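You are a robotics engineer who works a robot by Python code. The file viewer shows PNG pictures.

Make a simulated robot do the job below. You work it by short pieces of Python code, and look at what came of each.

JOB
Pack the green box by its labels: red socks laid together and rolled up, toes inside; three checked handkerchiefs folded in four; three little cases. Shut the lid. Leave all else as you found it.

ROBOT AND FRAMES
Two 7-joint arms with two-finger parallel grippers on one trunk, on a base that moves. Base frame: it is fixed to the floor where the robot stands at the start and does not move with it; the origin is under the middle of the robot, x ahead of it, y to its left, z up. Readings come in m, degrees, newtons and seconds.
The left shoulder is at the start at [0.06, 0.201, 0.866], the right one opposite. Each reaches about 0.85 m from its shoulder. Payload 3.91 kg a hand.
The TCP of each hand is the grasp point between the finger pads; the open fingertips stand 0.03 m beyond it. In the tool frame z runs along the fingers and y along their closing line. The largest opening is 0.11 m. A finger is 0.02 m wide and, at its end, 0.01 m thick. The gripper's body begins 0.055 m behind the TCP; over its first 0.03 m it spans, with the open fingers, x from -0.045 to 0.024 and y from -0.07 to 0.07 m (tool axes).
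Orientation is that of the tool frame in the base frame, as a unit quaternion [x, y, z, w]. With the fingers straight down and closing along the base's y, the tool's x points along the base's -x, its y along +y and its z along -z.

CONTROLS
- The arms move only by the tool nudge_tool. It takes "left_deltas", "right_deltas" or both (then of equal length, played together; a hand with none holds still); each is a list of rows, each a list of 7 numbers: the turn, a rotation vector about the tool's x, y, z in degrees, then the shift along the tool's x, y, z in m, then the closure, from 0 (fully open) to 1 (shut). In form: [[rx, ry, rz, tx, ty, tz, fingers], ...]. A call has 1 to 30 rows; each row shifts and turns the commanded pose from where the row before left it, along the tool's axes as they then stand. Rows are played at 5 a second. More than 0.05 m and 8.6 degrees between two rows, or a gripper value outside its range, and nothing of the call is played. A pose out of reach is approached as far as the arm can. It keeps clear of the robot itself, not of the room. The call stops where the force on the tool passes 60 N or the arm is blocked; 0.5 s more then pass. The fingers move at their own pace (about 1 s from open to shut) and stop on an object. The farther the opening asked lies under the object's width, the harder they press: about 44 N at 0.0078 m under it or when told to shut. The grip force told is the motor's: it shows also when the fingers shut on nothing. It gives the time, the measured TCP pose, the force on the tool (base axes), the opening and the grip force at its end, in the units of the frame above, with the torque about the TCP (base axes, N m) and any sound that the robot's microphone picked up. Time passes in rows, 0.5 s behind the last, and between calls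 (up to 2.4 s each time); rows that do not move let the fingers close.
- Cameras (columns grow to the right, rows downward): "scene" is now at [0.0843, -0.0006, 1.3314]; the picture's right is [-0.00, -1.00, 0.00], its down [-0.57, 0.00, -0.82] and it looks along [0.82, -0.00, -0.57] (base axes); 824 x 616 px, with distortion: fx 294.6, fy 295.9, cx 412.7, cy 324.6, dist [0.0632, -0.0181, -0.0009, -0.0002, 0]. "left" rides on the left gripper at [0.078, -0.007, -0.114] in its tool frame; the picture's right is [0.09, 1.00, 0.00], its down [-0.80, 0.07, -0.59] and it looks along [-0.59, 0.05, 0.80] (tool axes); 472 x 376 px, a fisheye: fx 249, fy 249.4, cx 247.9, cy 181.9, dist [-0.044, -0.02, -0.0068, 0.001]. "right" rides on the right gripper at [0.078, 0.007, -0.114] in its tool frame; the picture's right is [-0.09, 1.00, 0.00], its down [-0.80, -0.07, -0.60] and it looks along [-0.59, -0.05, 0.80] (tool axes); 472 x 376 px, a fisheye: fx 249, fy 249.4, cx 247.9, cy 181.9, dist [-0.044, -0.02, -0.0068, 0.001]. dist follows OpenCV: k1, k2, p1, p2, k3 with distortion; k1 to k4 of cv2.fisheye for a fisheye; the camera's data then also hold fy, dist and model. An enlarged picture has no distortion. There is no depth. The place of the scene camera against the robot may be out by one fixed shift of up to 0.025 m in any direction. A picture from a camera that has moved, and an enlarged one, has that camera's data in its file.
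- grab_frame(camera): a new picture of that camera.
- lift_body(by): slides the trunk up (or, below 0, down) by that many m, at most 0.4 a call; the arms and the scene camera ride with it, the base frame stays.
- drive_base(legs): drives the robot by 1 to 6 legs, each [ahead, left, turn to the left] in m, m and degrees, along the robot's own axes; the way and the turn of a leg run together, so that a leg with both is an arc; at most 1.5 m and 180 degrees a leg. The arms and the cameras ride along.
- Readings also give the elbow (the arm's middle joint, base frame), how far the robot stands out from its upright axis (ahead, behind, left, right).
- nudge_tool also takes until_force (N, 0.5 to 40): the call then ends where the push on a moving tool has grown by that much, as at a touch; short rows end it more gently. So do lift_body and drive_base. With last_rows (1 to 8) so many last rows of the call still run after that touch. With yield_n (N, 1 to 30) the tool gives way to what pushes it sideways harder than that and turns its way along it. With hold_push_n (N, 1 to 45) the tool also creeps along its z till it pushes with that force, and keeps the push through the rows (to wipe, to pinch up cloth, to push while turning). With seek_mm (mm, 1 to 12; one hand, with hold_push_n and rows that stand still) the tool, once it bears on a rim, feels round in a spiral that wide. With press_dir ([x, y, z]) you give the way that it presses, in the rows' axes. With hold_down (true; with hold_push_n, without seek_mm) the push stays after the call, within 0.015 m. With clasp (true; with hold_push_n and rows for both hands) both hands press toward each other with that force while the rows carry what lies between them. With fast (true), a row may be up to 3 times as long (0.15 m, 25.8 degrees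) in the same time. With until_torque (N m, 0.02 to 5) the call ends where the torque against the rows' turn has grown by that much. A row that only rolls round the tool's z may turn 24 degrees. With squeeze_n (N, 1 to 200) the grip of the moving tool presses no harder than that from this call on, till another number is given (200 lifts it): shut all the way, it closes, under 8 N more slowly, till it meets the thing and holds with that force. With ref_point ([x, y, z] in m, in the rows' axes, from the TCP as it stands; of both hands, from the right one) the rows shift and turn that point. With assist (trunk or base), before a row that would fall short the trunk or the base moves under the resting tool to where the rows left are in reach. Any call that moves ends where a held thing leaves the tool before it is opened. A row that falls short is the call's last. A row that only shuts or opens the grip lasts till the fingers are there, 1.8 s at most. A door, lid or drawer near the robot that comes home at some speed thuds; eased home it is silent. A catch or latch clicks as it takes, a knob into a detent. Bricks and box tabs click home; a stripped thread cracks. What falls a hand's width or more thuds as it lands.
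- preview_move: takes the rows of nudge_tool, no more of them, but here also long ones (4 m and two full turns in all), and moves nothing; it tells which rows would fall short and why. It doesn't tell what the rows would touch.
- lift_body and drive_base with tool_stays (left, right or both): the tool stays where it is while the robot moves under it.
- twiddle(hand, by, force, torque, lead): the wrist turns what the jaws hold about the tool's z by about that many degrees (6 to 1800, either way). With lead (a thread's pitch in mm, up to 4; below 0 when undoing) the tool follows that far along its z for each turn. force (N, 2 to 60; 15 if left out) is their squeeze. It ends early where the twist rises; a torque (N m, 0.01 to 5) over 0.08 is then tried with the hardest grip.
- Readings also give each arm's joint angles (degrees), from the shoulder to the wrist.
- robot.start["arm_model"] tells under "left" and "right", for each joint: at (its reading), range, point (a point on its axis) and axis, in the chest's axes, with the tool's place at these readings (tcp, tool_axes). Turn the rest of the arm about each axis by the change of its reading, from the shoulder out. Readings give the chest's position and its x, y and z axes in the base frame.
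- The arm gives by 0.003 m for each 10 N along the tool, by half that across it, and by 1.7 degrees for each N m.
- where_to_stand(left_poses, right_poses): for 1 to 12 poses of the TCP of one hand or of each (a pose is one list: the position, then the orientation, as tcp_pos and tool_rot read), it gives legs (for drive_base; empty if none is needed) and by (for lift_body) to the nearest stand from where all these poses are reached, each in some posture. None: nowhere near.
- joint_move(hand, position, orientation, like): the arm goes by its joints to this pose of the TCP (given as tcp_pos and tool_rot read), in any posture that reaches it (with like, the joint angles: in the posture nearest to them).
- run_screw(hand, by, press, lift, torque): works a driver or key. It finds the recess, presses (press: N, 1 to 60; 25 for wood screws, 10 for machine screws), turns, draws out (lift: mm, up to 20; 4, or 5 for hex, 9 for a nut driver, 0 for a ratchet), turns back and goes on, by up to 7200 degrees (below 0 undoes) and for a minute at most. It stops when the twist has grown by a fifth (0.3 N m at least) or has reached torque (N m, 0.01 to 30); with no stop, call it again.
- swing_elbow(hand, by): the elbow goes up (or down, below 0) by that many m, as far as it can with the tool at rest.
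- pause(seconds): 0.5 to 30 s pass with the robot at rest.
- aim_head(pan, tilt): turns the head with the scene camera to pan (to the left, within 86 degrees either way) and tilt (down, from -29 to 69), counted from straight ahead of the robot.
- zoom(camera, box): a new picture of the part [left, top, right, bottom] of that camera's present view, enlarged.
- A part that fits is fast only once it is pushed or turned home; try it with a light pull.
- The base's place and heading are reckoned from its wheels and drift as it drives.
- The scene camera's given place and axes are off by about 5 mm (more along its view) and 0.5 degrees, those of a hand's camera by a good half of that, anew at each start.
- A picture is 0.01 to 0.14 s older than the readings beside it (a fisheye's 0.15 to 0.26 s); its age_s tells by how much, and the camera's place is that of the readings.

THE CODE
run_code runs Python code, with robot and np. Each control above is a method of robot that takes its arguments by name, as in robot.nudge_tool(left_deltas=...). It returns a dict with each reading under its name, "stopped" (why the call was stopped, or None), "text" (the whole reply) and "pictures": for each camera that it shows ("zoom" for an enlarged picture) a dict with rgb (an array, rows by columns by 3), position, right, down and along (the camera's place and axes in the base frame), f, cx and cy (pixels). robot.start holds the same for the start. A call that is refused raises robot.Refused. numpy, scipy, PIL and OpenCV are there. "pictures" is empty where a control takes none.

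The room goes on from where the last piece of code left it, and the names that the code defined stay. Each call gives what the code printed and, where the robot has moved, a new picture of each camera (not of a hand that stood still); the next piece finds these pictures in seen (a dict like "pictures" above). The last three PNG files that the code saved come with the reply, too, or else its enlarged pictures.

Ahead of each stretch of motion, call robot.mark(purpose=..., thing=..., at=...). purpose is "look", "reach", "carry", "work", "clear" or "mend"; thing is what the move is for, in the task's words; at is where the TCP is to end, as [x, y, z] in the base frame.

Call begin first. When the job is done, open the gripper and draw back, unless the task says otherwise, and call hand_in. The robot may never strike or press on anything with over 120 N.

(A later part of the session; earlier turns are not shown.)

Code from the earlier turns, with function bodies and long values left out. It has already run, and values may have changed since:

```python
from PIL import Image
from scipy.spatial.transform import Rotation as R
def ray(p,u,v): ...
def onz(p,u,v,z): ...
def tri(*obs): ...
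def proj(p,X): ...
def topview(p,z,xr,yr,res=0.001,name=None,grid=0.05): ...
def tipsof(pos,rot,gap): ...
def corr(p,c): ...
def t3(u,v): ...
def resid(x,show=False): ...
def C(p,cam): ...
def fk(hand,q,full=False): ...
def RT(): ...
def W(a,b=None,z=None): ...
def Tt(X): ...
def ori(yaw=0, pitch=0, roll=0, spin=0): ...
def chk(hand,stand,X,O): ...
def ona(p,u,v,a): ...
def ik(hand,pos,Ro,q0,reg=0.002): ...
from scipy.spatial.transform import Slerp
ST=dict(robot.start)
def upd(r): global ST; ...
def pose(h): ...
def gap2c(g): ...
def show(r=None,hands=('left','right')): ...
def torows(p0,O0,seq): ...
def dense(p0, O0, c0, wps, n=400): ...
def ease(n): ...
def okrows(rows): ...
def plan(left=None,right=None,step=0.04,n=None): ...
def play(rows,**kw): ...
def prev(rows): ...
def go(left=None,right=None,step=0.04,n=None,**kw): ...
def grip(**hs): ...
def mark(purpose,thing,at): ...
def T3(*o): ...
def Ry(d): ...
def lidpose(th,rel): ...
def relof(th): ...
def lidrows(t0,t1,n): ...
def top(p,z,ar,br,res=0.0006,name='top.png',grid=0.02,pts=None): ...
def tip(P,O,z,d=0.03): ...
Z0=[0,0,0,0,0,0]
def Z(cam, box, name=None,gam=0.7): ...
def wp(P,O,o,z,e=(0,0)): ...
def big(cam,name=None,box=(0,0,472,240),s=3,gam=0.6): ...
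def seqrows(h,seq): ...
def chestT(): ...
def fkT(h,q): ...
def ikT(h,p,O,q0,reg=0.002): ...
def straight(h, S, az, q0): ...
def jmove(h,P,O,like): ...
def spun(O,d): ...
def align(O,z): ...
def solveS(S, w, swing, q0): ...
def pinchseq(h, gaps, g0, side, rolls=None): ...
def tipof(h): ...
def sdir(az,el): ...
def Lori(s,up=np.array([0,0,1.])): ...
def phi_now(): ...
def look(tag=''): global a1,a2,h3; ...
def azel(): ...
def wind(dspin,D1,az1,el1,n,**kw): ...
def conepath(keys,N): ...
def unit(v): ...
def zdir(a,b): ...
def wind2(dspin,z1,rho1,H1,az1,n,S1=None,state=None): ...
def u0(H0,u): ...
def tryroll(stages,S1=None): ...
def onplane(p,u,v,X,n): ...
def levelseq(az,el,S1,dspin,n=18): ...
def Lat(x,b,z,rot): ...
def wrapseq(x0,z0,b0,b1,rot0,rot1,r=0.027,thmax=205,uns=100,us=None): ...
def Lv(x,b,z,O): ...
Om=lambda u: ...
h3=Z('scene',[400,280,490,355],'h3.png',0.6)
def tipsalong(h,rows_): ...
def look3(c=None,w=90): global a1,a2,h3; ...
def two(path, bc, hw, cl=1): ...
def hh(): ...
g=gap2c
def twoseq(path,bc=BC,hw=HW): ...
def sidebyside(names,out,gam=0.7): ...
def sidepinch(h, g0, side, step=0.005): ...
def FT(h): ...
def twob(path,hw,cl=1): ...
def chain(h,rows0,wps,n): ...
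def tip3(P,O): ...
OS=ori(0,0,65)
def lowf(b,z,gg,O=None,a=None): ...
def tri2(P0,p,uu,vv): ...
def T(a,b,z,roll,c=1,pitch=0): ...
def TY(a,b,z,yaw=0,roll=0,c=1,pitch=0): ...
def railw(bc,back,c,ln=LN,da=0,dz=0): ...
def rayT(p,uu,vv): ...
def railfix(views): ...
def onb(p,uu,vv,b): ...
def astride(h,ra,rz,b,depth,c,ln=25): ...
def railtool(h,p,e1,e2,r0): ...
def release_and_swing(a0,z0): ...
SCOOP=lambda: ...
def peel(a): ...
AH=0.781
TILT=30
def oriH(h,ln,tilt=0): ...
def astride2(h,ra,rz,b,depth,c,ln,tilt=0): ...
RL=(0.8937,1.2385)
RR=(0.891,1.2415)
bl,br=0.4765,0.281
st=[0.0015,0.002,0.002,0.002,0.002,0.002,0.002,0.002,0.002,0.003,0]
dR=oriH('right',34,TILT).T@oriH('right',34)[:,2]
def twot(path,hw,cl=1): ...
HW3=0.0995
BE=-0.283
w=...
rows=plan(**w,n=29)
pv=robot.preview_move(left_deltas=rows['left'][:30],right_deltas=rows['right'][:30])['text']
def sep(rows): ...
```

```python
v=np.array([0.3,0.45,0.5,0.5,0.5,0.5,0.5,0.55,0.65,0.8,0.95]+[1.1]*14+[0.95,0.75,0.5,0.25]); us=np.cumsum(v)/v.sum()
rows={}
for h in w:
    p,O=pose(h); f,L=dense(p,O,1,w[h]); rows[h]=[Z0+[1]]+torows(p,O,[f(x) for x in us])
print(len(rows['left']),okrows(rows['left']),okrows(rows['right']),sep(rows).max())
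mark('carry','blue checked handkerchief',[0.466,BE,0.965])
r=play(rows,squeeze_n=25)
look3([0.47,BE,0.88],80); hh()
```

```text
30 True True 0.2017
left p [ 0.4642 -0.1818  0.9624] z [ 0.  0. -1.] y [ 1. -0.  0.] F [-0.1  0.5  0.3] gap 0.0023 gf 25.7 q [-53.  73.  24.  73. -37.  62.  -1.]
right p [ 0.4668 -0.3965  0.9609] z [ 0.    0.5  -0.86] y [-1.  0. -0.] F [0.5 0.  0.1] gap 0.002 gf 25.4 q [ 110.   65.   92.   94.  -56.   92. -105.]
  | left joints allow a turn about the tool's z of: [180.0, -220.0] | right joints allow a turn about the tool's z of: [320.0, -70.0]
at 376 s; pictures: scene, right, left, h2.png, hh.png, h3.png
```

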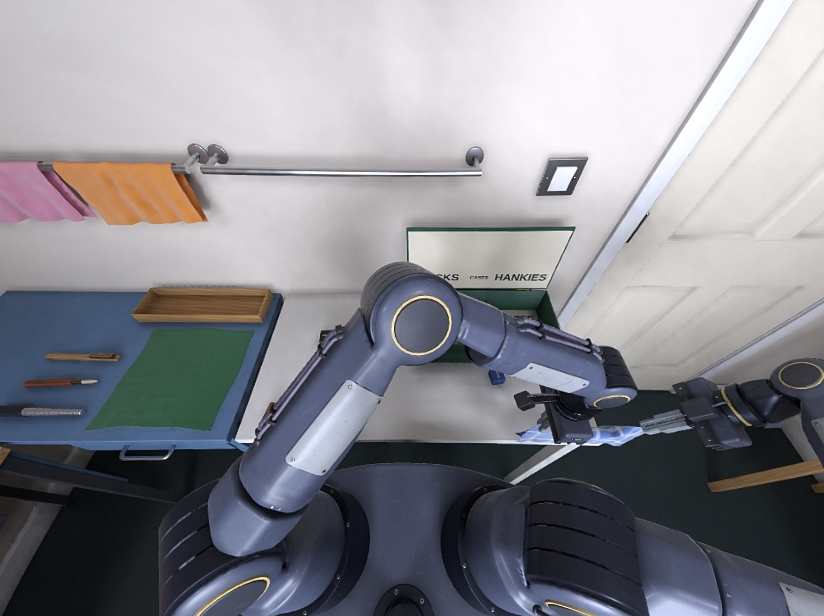

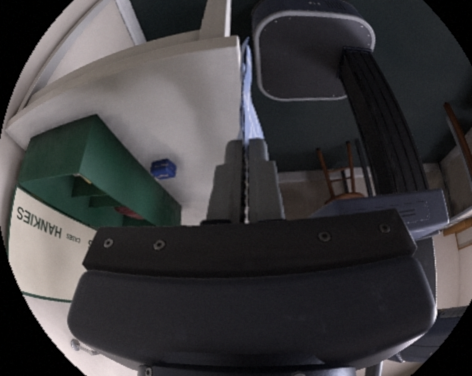

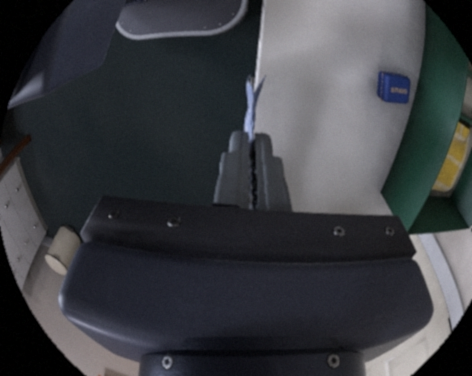

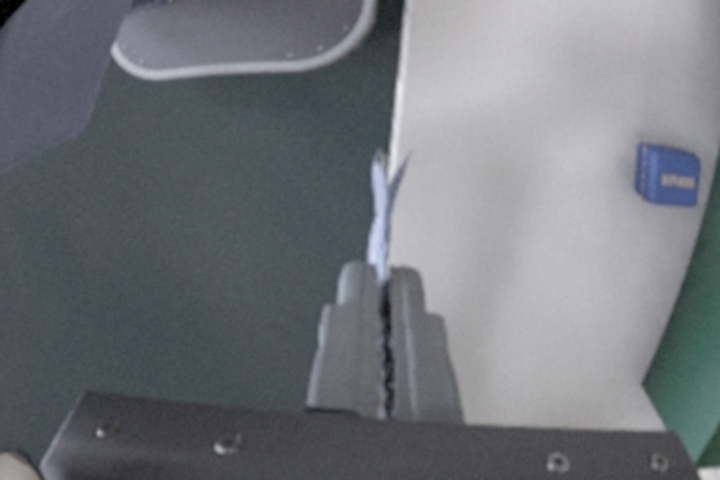

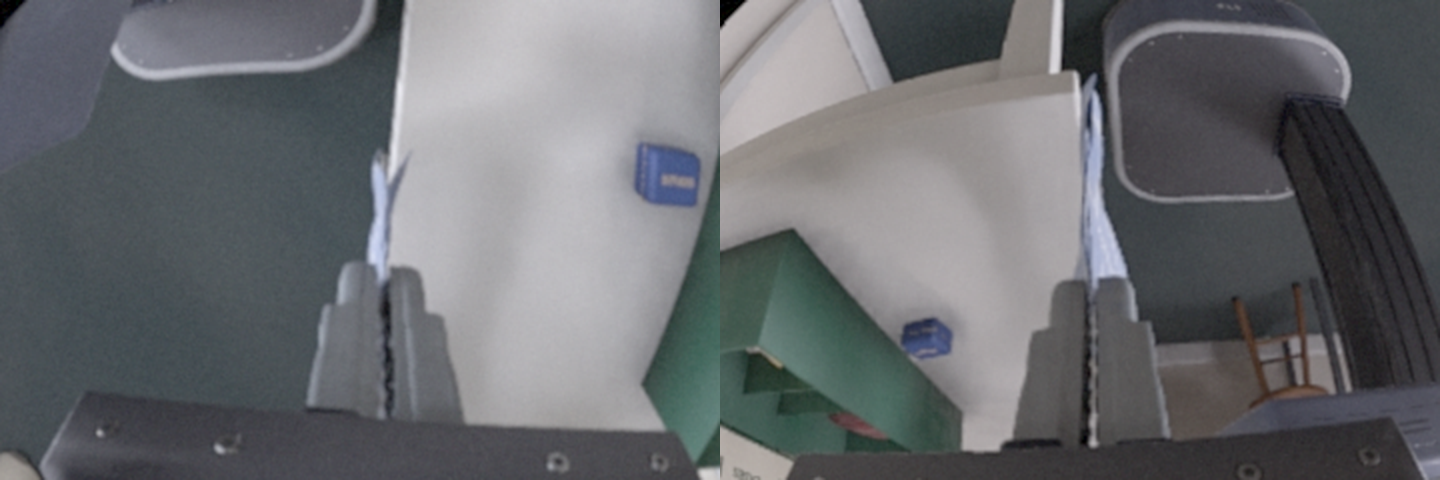

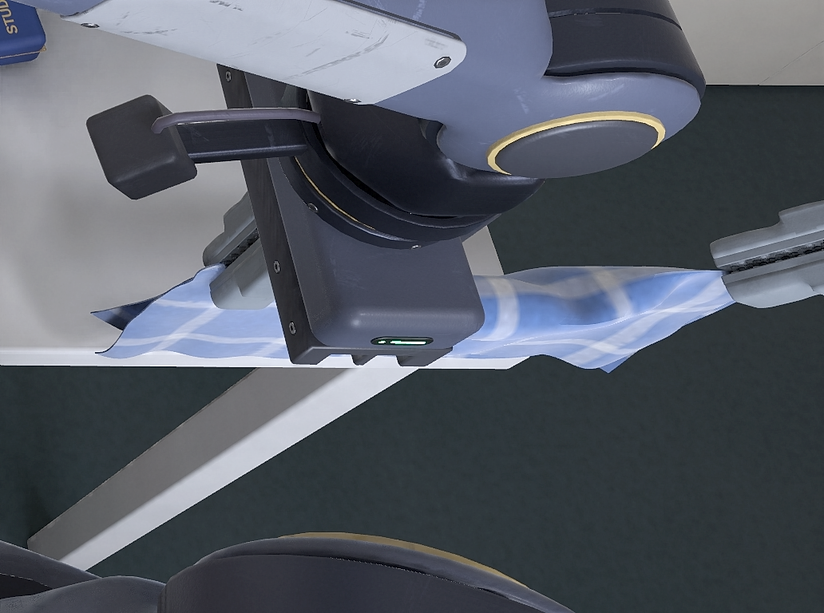

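```python
BE=-0.284
w=twot([(0.448,BE,0.92,0),(0.446,BE,0.902,0),(0.449,BE,0.884,0),(0.488,BE,0.870,0),(0.53,BE,0.853,0),(0.57,BE,0.828,0),(0.591,BE,0.809,0)],HW3)
rows=plan(**w,step=0.016); print(len(rows['left']))
pv=robot.preview_move(left_deltas=rows['left'],right_deltas=rows['right'])['text']; print(pv)
if pv.startswith('every'):
    mark('carry','blue checked handkerchief',[0.591,BE,0.839])
    r=play(rows)
    look3([0.54,BE,0.81],80); hh()
    top(h3,0.802,(0.45,0.64),(-0.44,-0.13),0.0003,'ts.png',0.01)
```

```text
15
every row is in reach
left p [ 0.5908 -0.185   0.841 ] z [ 0.  0. -1.] y [1. 0. 0.] F [-0.9  0.5  4.2] gap 0.0023 gf 25.6 q [-44.  93.  21.  49. -40.  61. -17.]
right p [ 0.5913 -0.3977  0.8366] z [-0.01  0.5  -0.86] y [-1.    0.    0.01] F [ 0.1 -0.   0.1] gap 0.002 gf 26.2 q [  86.   79.   79.   72.  -67.   86. -106.]
  | left joints allow a turn about the tool's z of: [160.0, -210.0] | right joints allow a turn about the tool's z of: [340.0, -60.0]
at 379 s; pictures: scene, right, left, hh.png, h3.png, ts.png
```

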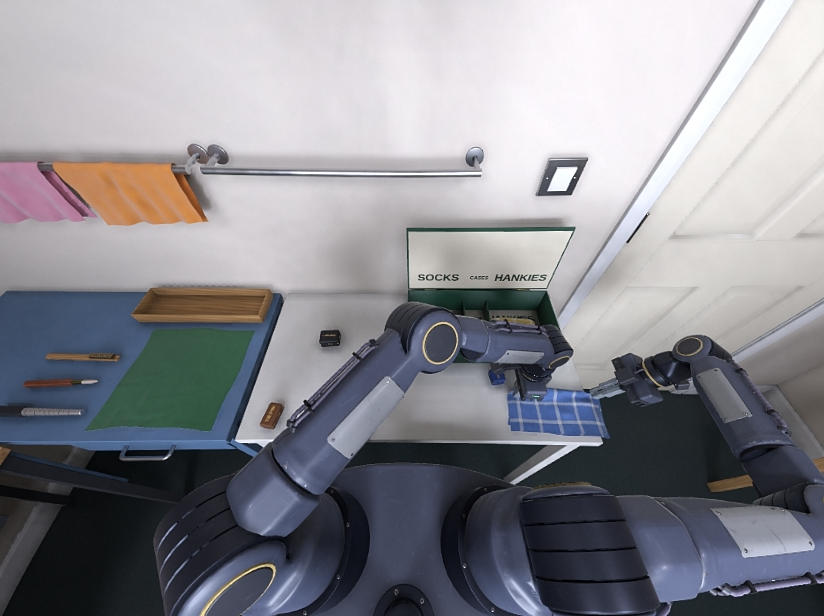

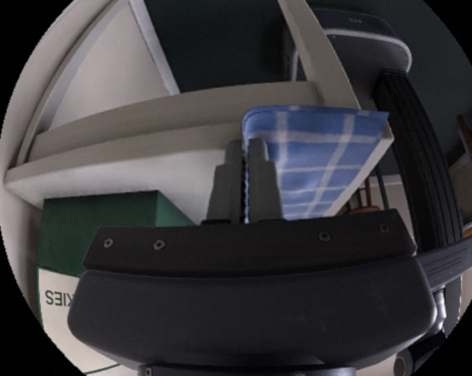

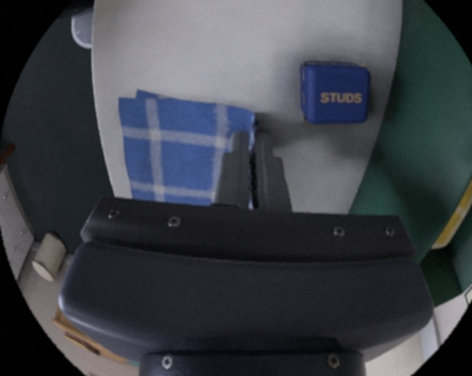

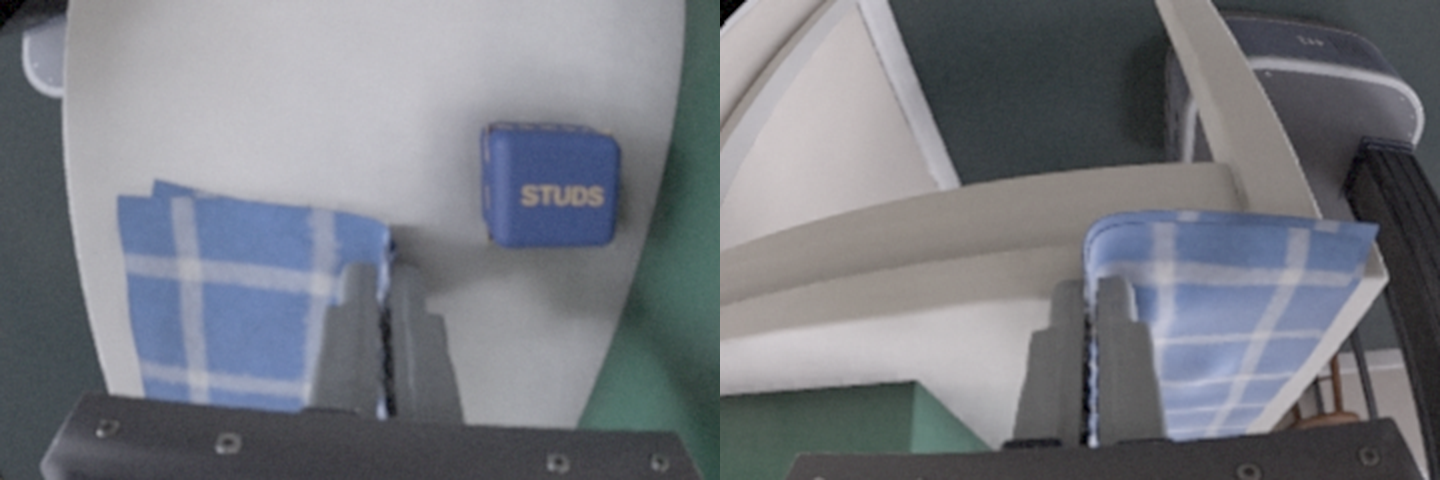

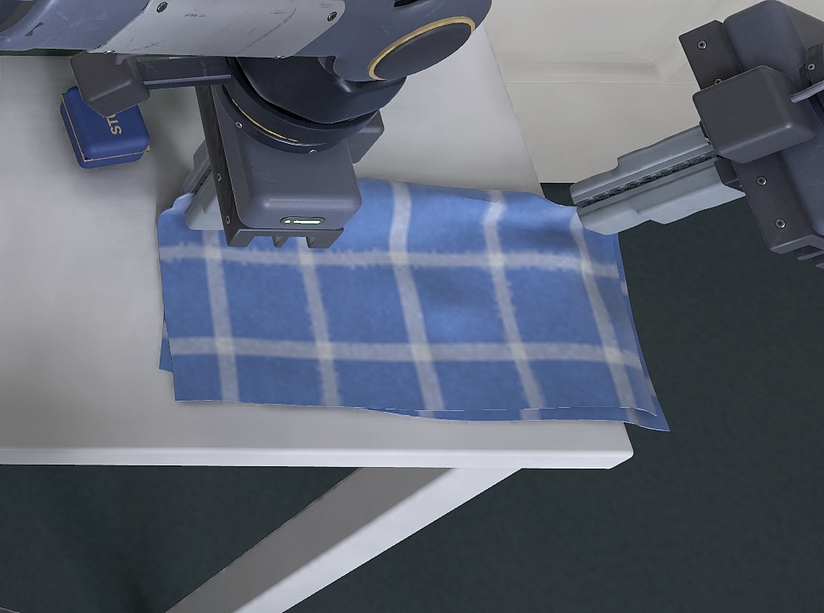

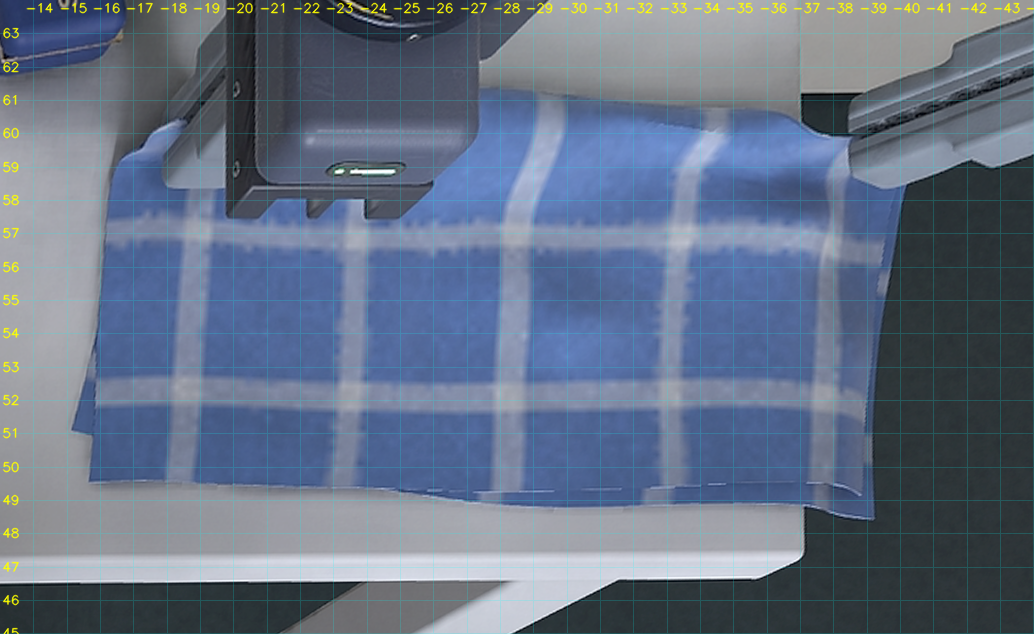

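```python
AS=0.547
a0=0.591; z0=0.811
w=twot([(a0,BE,z0,0,g(0.02)),(a0+0.002,BE,z0,0,g(0.029)),(a0+0.003,BE,z0+0.004,0,g(0.03)),(a0+0.003,BE,z0+0.017,0,g(0.03))],HW3)
rows={h:seqrows(h,w[h]) for h in w}
OC=oriH('left',0,20)
Lw=[([0.594,-0.175,0.90],ori(-90),g(0.03)),([0.59,-0.04,0.97],oriH('left',0,4),g(0.04)),([0.65,0.22,0.99],oriH('left',0,14),g(0.055)),(tip3([0.752,0.345,0.90],OC),OC,g(0.066))]
def mid(A,B,t): return Slerp([0,1],R.from_matrix([A,B]))(t).as_matrix()
OT=oriH('right',0,TILT)
Rw=[(tip3([0.591,-0.398,0.848],mid(OT,OS,0.12)),mid(OT,OS,0.12),g(0.035)),(tip3([0.572,-0.425,0.846],mid(OT,OS,0.55)),mid(OT,OS,0.55),g(0.045)),(tip3([AS+0.003,-0.423,0.82],mid(OT,OS,0.93)),mid(OT,OS,0.93),g(0.056)),lowf(-0.412,0.768,0.065),lowf(-0.395,0.758,0.066),lowf(-0.379,0.757,0.066)]
n=22
while True:
    out={'left':chain('left',rows['left'],Lw,n),'right':chain('right',rows['right'],Rw,n)}
    if okrows(out['left']) and okrows(out['right']): break
    n+=1
rows=out; print(len(rows['left']), Tt(ST['right_elbow']))
pv=robot.preview_move(left_deltas=rows['left'],right_deltas=rows['right'])['text']; print(pv)
if pv.startswith('every'):
    mark('reach','blue checked handkerchief',list(lowf(-0.379,0.757,0.066)[0]))
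    r=play(rows); print(Tt(ST['right_elbow']))
    zr=Z('right',[140,40,340,220],'zr.png',0.7)
    u=proj(C(robot.grab_frame(camera='scene')['pictures']['scene'],'scene'),W([0.545,-0.30,0.80]))[0]
    z3=Z('scene',[int(u[0]-66),int(u[1]-49),int(u[0]+66),int(u[1]+49)],'z3.png',0.8)
```

```text
26 [ 0.2927 -0.4335  1.081 ]
every row is in reach
left p [0.7529 0.3562 0.9244] z [-0.01 -0.34 -0.94] y [ 1.   -0.   -0.01] F [-0.1  0.2 -0.5] gap 0.0651 gf 0.1 q [ 32.  54.  31.  78. -30.  56. -85.]
right p [ 0.5467 -0.3921  0.8001] z [ 0.    0.91 -0.42] y [-0.    0.42  0.91] F [0.3 0.4 0.6] gap 0.0651 gf 0.1 q [ 72.  78.  25.  43.  -2. 100. -56.]
  | left joints allow a turn about the tool's z of: [100.0, -310.0] | right joints allow a turn about the tool's z of: [250.0, -130.0]
[ 0.373  -0.4193  1.095 ]
at 385 s; pictures: scene, right, left, zr.png, z3.png
```

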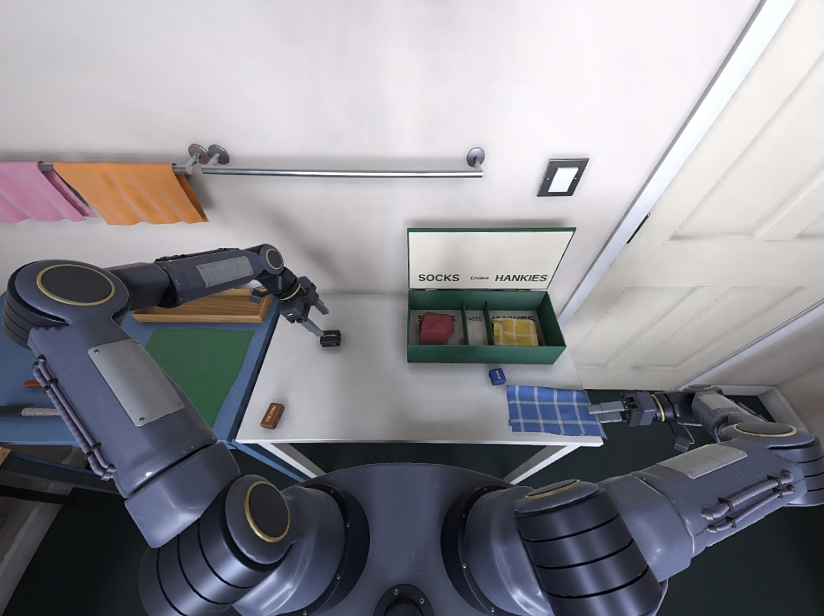

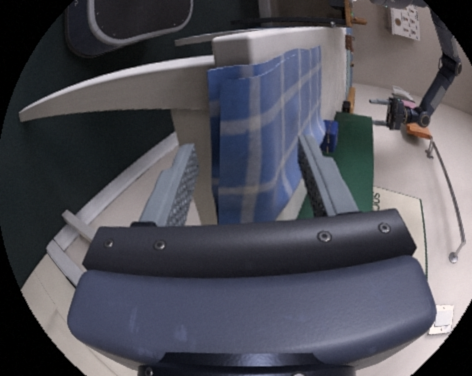

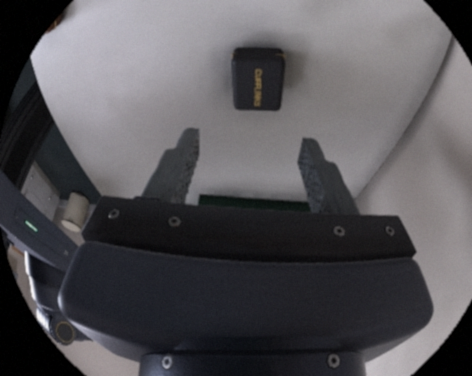

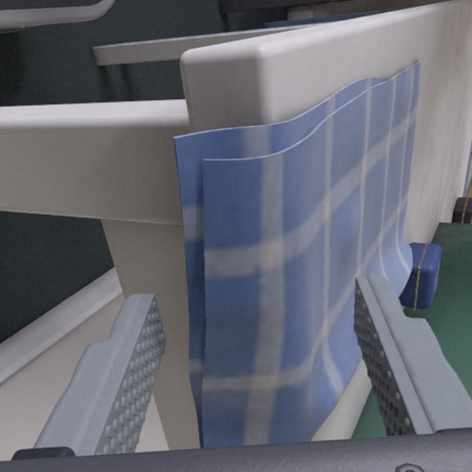

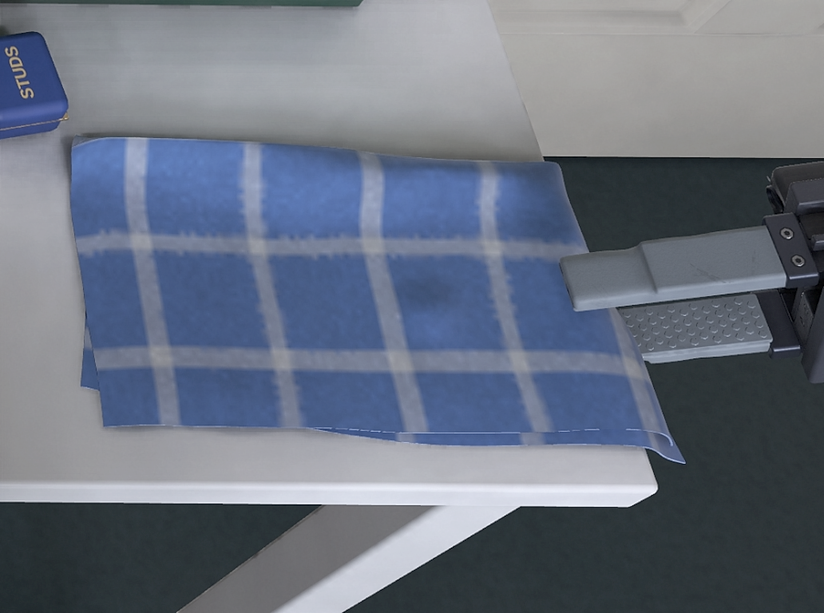

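```python
mark('reach','blue checked handkerchief',list(lowf(-0.380,0.797,0.004)[0]))
r=play({'right':seqrows('right',SCOOP())})
zr=Z('right',[160,50,330,210],'zr.png',0.7)
```

```text
right p [ 0.5475 -0.4041  0.8167] z [-0.    0.91 -0.42] y [0.   0.42 0.91] F [-0.1  0.6  0.5] gap 0.0199 gf 0.0 q [ 71.  77.  25.  41.  -1. 103. -56.]
  | right joints allow a turn about the tool's z of: [240.0, -130.0]
at 387 s; pictures: scene, right, zr.png
```

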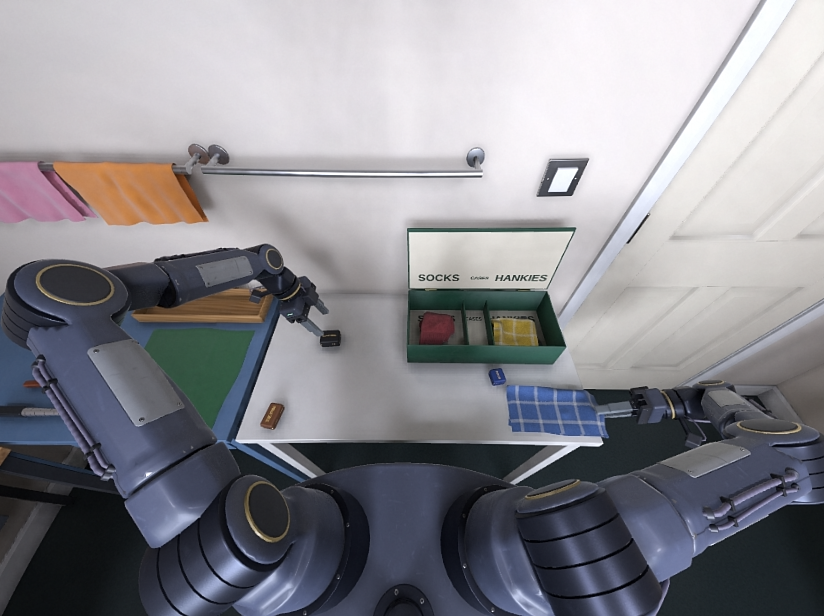

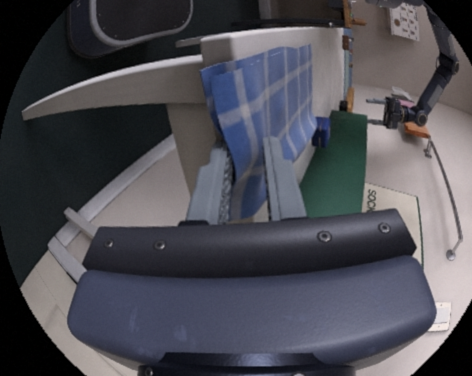

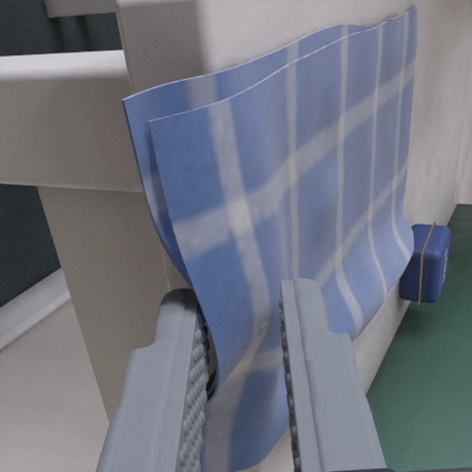

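```python
u=proj(C(robot.grab_frame(camera='scene')['pictures']['scene'],'scene'),W([AH,-0.21,0.83]))[0]
zy=Z('scene',[int(u[0]-40),int(u[1]-30),int(u[0]+40),int(u[1]+30)],'zy.png',0.7)
r=play({'right':[Z0+[1]]},squeeze_n=25)
mark('carry','blue checked handkerchief',[AH,-0.172,1.135])
AH=0.781
w=peel(AS); w[-1]=T(AH,-0.172,1.105,0); w[-2]=T(0.767,-0.174,1.138,0)
r=go(right=w,step=0.027)
zr=Z('right',[150,20,330,170],'zr.png',0.8)
u=proj(C(robot.grab_frame(camera='scene')['pictures']['scene'],'scene'),W([AH,-0.19,0.95]))[0]
z3=Z('scene',[int(u[0]-75),int(u[1]-56),int(u[0]+75),int(u[1]+56)],'z3.png',0.8)
```

```text
right p [ 0.547  -0.4042  0.8168] z [-0.    0.91 -0.42] y [0.   0.42 0.91] F [0.2 0.3 0.3] gap 0.002 gf 44.3 q [ 71.  77.  25.  41.  -1. 103. -56.]
  | right joints allow a turn about the tool's z of: [240.0, -130.0]
right p [ 0.7811 -0.1705  1.135 ] z [-0. -0. -1.] y [ 0.  1. -0.] F [ 0.5 -0.3 -0.1] gap 0.0023 gf 26.9 q [ 18.  40.  35.  63. -42.  88.  15.]
  | right joints allow a turn about the tool's z of: [170.0, -190.0]
at 395 s; pictures: scene, right, zy.png, zr.png, z3.png
```

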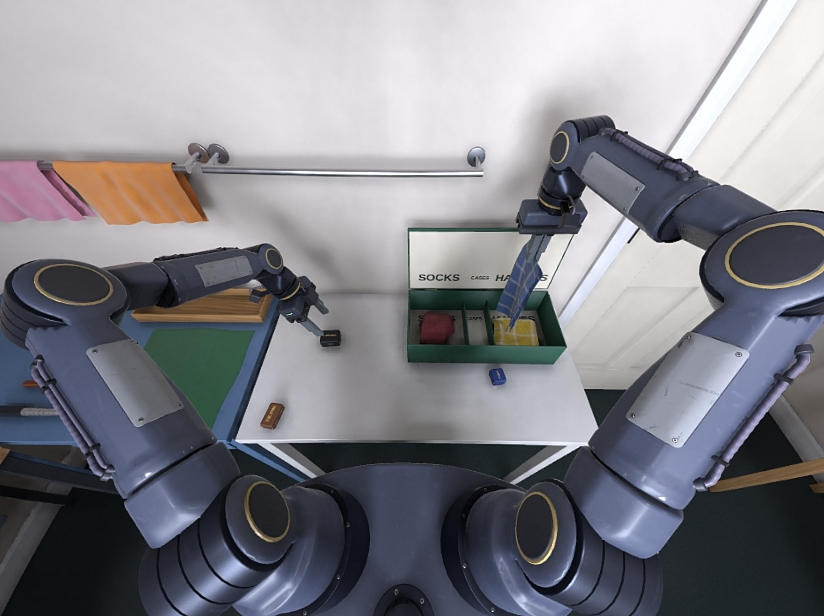

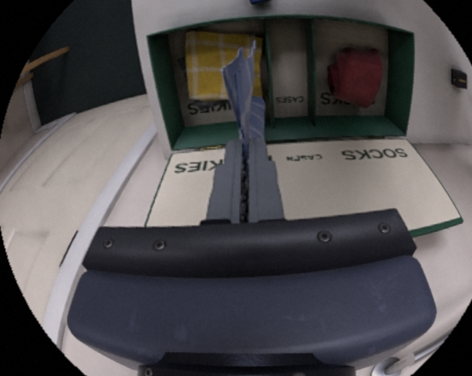

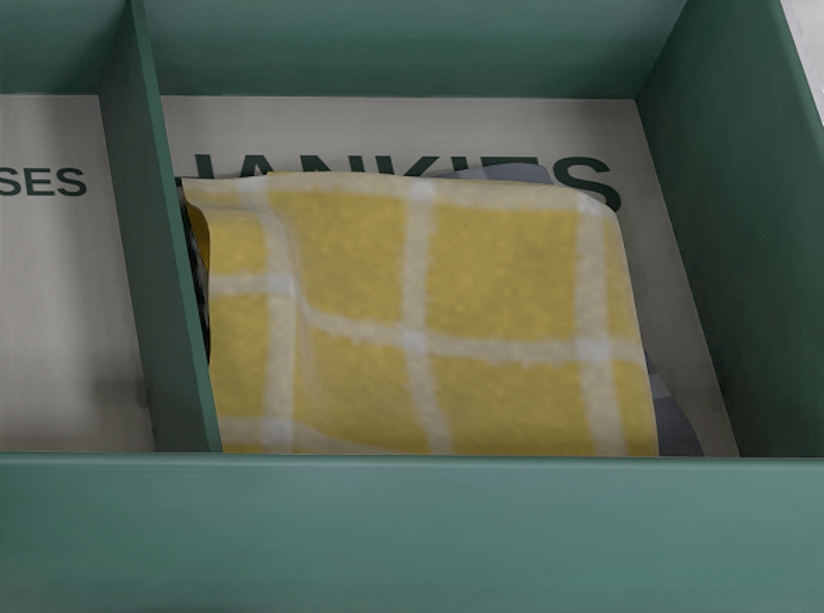

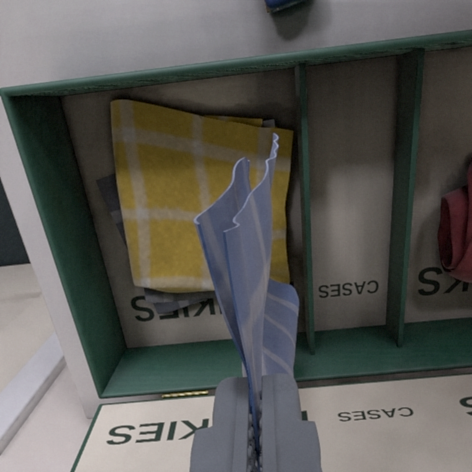

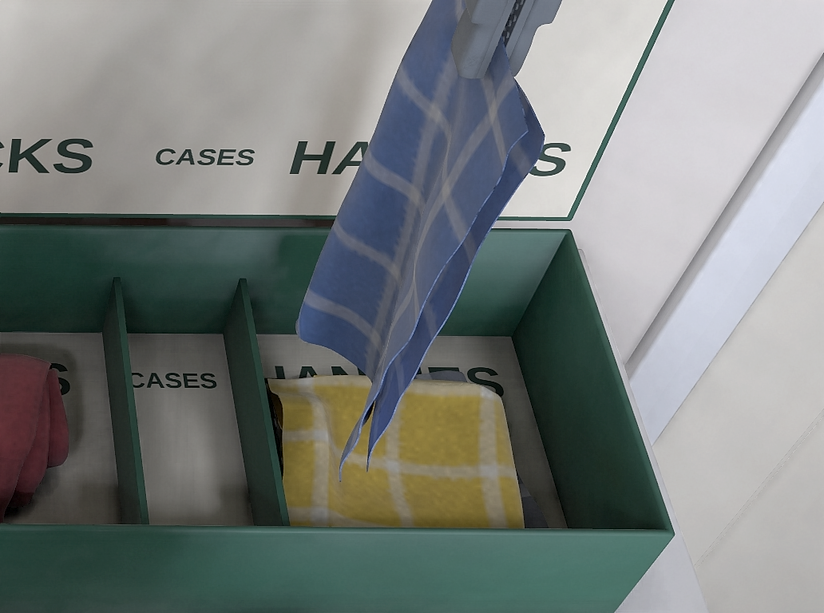

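```python
print('near',T3((zr,277,135),(z3,340,481)),T3((zr,247,158),(z3,367,470)),'far',T3((zr,297,292),(z3,297,335)))
print('pile',T3((zr,136,212),(zy,593,350)),T3((zr,140,280),(zy,590,203)))
print('mid',np.round(ona(z3,372,385,0.78),4))
```

```text
near (array([ 0.7226, -0.1562,  0.8859]), [0.0012, 0.0012]) (array([ 0.734 , -0.1747,  0.8783]), [0.0, 0.0]) far (array([ 0.8168, -0.1489,  0.8855]), [0.0016, 0.0016])
pile (array([ 0.7657, -0.2609,  0.8307]), [0.0022, 0.0022]) (array([ 0.8127, -0.2674,  0.8392]), [0.0021, 0.0021])
mid [ 0.78   -0.1827  0.8889]
at 395 s; pictures: none, as the robot has not moved
```

```python
AH=0.782
mark('work','blue checked handkerchief',[AH,-0.284,0.955])
r=go(right=[TY(AH,-0.171,1.066,-2),TY(AH,-0.177,1.047,-3),TY(AH,-0.204,1.016,-3),TY(AH,-0.245,0.972,-2),TY(AH,-0.284,0.925,0)],step=0.014)
zr=Z('right',[150,20,400,220],'zr.png',0.7)
u=proj(C(robot.grab_frame(camera='scene')['pictures']['scene'],'scene'),W([AH,-0.21,0.87]))[0]
z3=Z('scene',[int(u[0]-60),int(u[1]-50),int(u[0]+60),int(u[1]+40)],'z3.png',0.7)
top(zr,0.83,(0.68,0.89),(-0.32,-0.12),0.0003,'tr.png',0.01)
```

```text
right p [ 0.7826 -0.285   0.9545] z [-0.  0. -1.] y [-0.  1.  0.] F [ 0.7 -0.5 -0.2] gap 0.0023 gf 26.9 q [ 33.  52.  30.  66. -47.  68.   5.]
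  | right joints allow a turn about the tool's z of: [210.0, -180.0]
at 399 s; pictures: scene, right, zr.png, z3.png, tr.png
```

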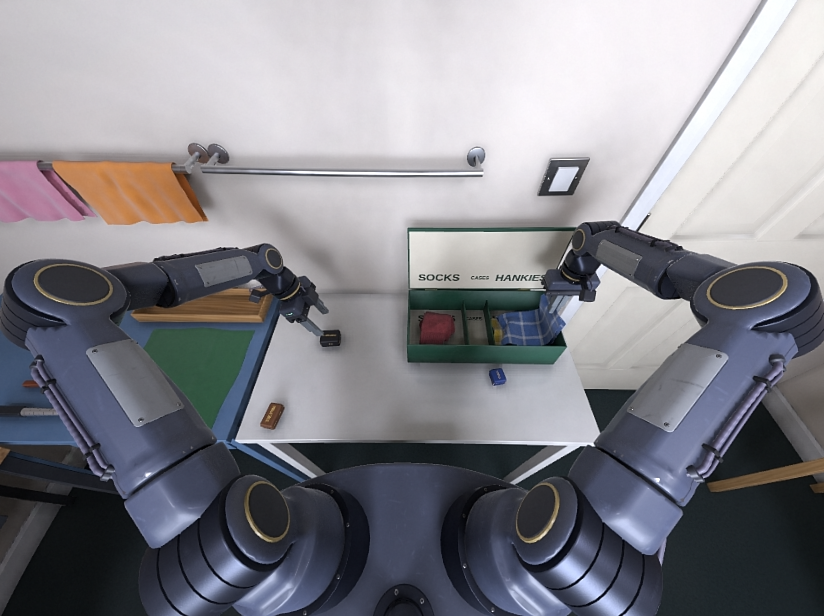

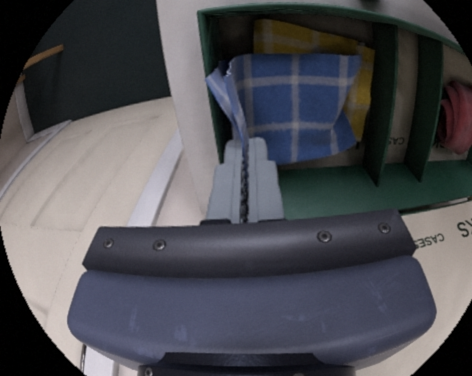

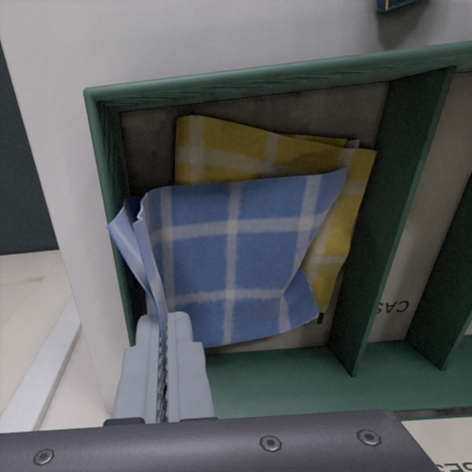

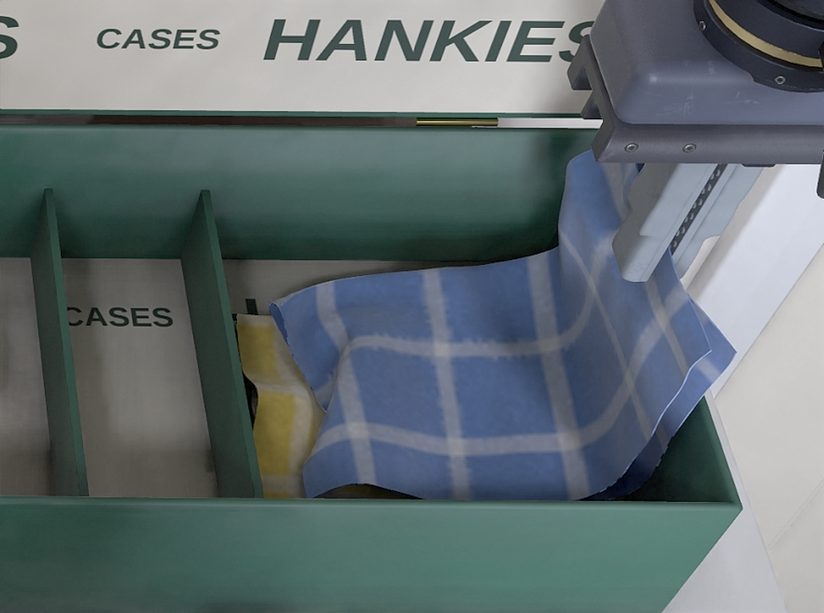

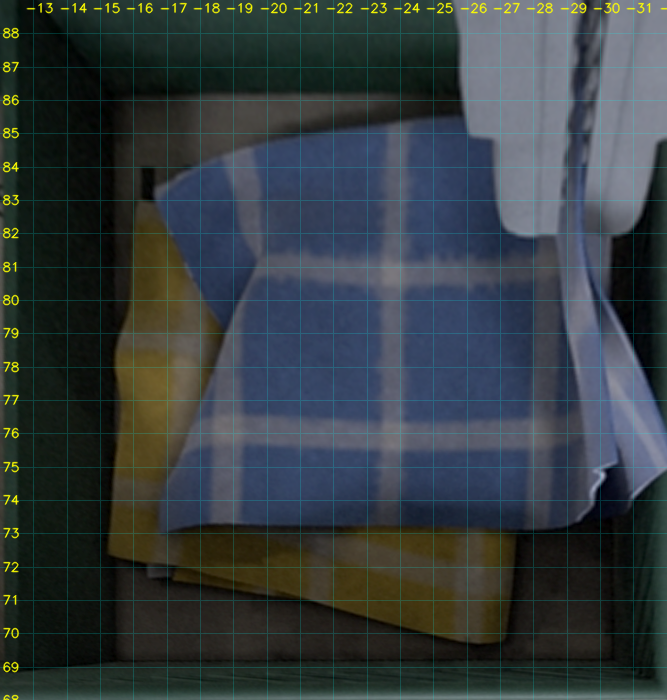

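```python
print('dent cross',T3((zr,281,292),(z3,345,347)),'cross2',T3((zr,305,223),(z3,356,430)),'mid cross',T3((zr,229,296),(z3,441,348)),T3((zr,232,228),(z3,453,445)))
print('far corner',T3((zr,318,318),(z3,272,305)),'near corner',T3((zr,346,169),(z3,306,496)))
print('V',np.round(ona(z3,327,412,0.785),4))
zr2=Z('right',[290,50,390,170],'zr.png',0.6)
u3=proj(C(robot.grab_frame(camera='scene')['pictures']['scene'],'scene'),W([0.78,-0.18,0.84]))[0]
z4=Z('scene',[int(u3[0]-26),int(u3[1]-20),int(u3[0]+26),int(u3[1]+20)],'z4.png',0.6)
```

```text
dent cross (array([ 0.8131, -0.1963,  0.825 ]), [0.001, 0.001]) cross2 (array([ 0.761 , -0.1897,  0.8351]), [0.0011, 0.0011]) mid cross (array([ 0.8107, -0.2377,  0.829 ]), [0.0005, 0.0005]) (array([ 0.7627, -0.2357,  0.8221]), [0.0008, 0.0008])
far corner (array([ 0.8352, -0.1654,  0.8288]), [0.0003, 0.0003]) near corner (array([ 0.733 , -0.1658,  0.8258]), [0.001, 0.001])
V [ 0.785  -0.1855  0.8154]
at 399 s; pictures: zr.png, z4.png
```

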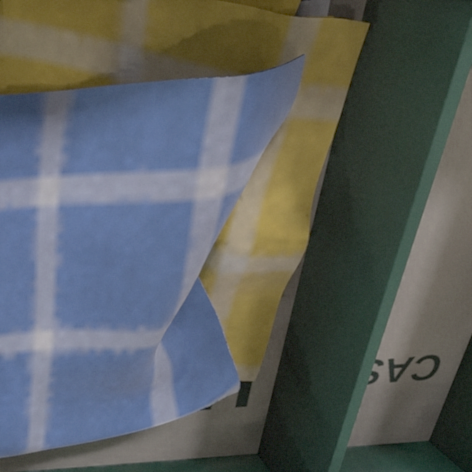

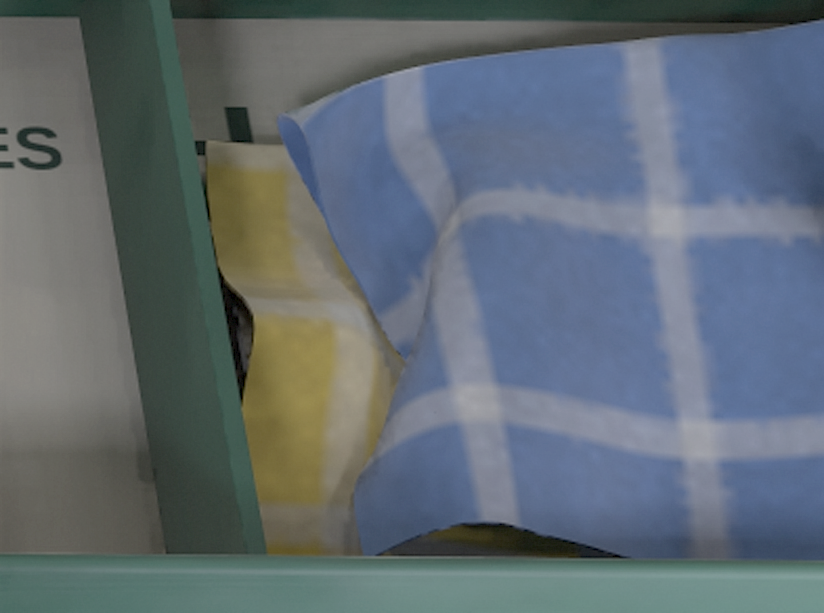

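```python
mark('work','blue checked handkerchief',[0.79,-0.183,0.875])
r=go(right=[TY(0.784,-0.275,0.915,0,-2),TY(0.787,-0.243,0.906,0,-9),TY(0.789,-0.212,0.884,0,-18),TY(0.79,-0.196,0.86,0,-27),TY(0.79,-0.195,0.847,0,-30)],step=0.014)
zr=Z('right',[110,20,350,230],'zr.png',0.7)
z3=Z('scene',[int(u[0]-45),int(u[1]-35),int(u[0]+55),int(u[1]+40)],'z3.png',0.7)
top(zr,0.83,(0.68,0.89),(-0.32,-0.12),0.0003,'tr.png',0.01)
```

```text
right p [ 0.7901 -0.1796  0.8731] z [ 0.   -0.5  -0.87] y [ 0.    0.87 -0.5 ] F [ 0.3 -0.2 -0.6] gap 0.0023 gf 26.8 q [  8.  65.  11.  72. -70.  67.  42.]
  | right joints allow a turn about the tool's z of: [190.0, -210.0]
at 402 s; pictures: scene, right, zr.png, z3.png, tr.png
```

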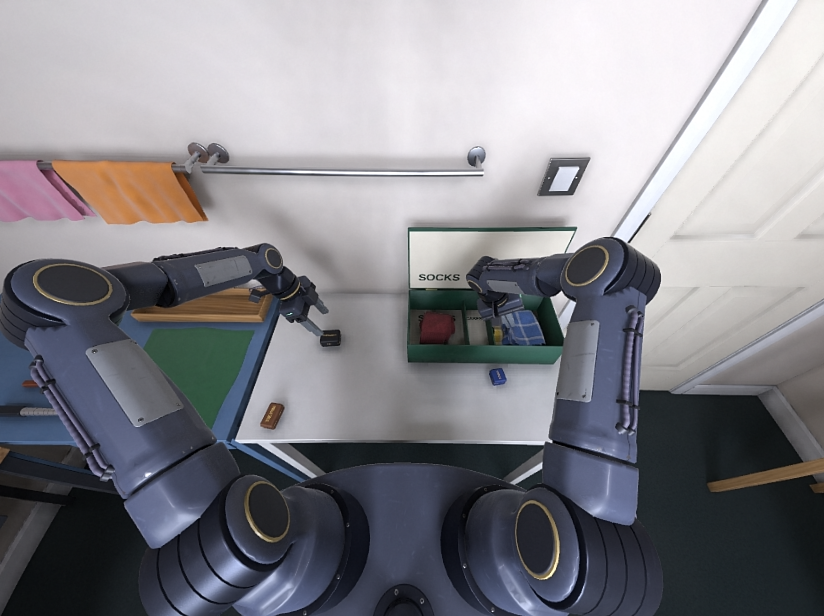

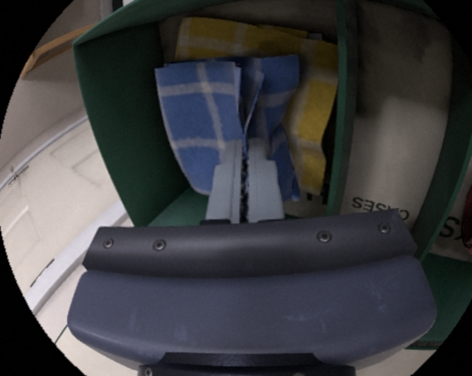

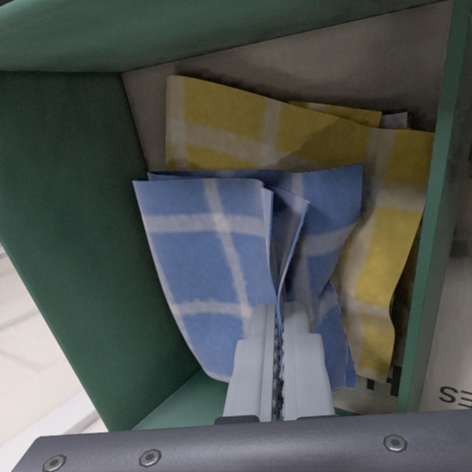

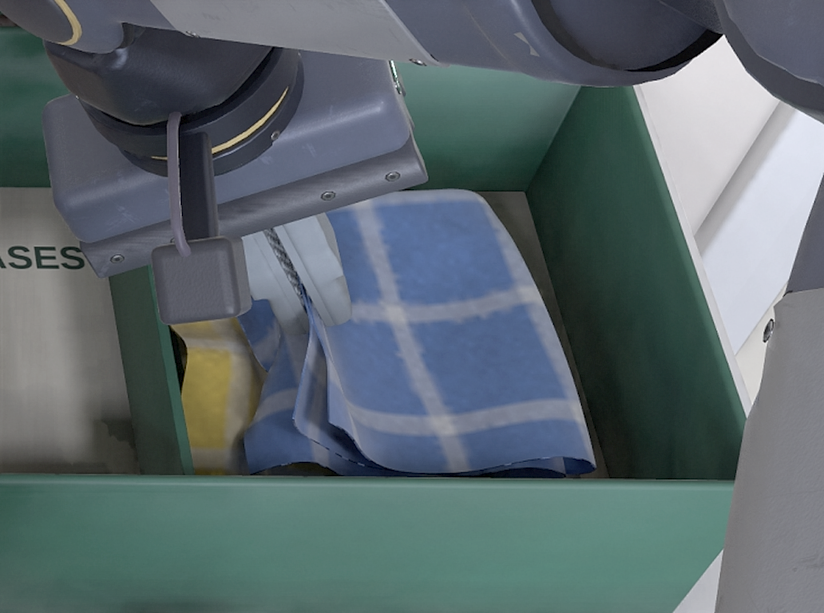

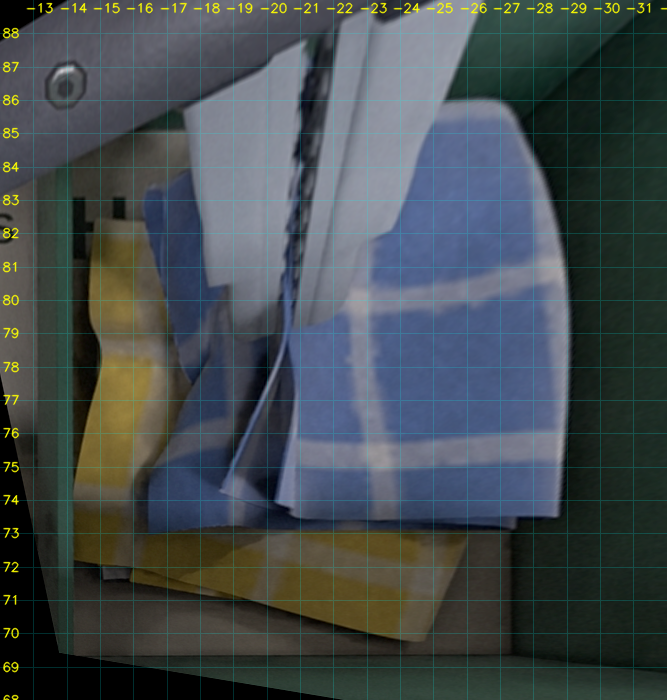

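```python
mark('clear','blue checked handkerchief',[0.77,-0.155,0.96])
rows=seqrows('right',[TY(0.79,-0.194,0.845,0,-30,g(0.016)),TY(0.79,-0.193,0.845,0,-30,g(0.016)),TY(0.79,-0.187,0.848,0,-30,g(0.016))])
rows=chain('right',rows,[TY(0.789,-0.174,0.86,0,-28,g(0.016)),TY(0.775,-0.168,0.93,8,-10,g(0.025))],7)
r=play({'right':rows})
zr=Z('right',[110,20,350,230],'zr.png',0.7)
z3=Z('scene',[int(u[0]-45),int(u[1]-35),int(u[0]+55),int(u[1]+40)],'z3.png',0.7)
top(zr,0.835,(0.68,0.89),(-0.32,-0.12),0.0003,'tr.png',0.01)
```

```text
right p [ 0.7744 -0.1625  0.9599] z [ 0.02 -0.17 -0.98] y [-0.14  0.98 -0.17] F [ 0.7 -0.1 -0.3] gap 0.023 gf 0.0 q [ 17.  51.  25.  79. -56.  65.  22.]
  | right joints allow a turn about the tool's z of: [220.0, -200.0]
at 404 s; pictures: scene, right, zr.png, z3.png, tr.png
```

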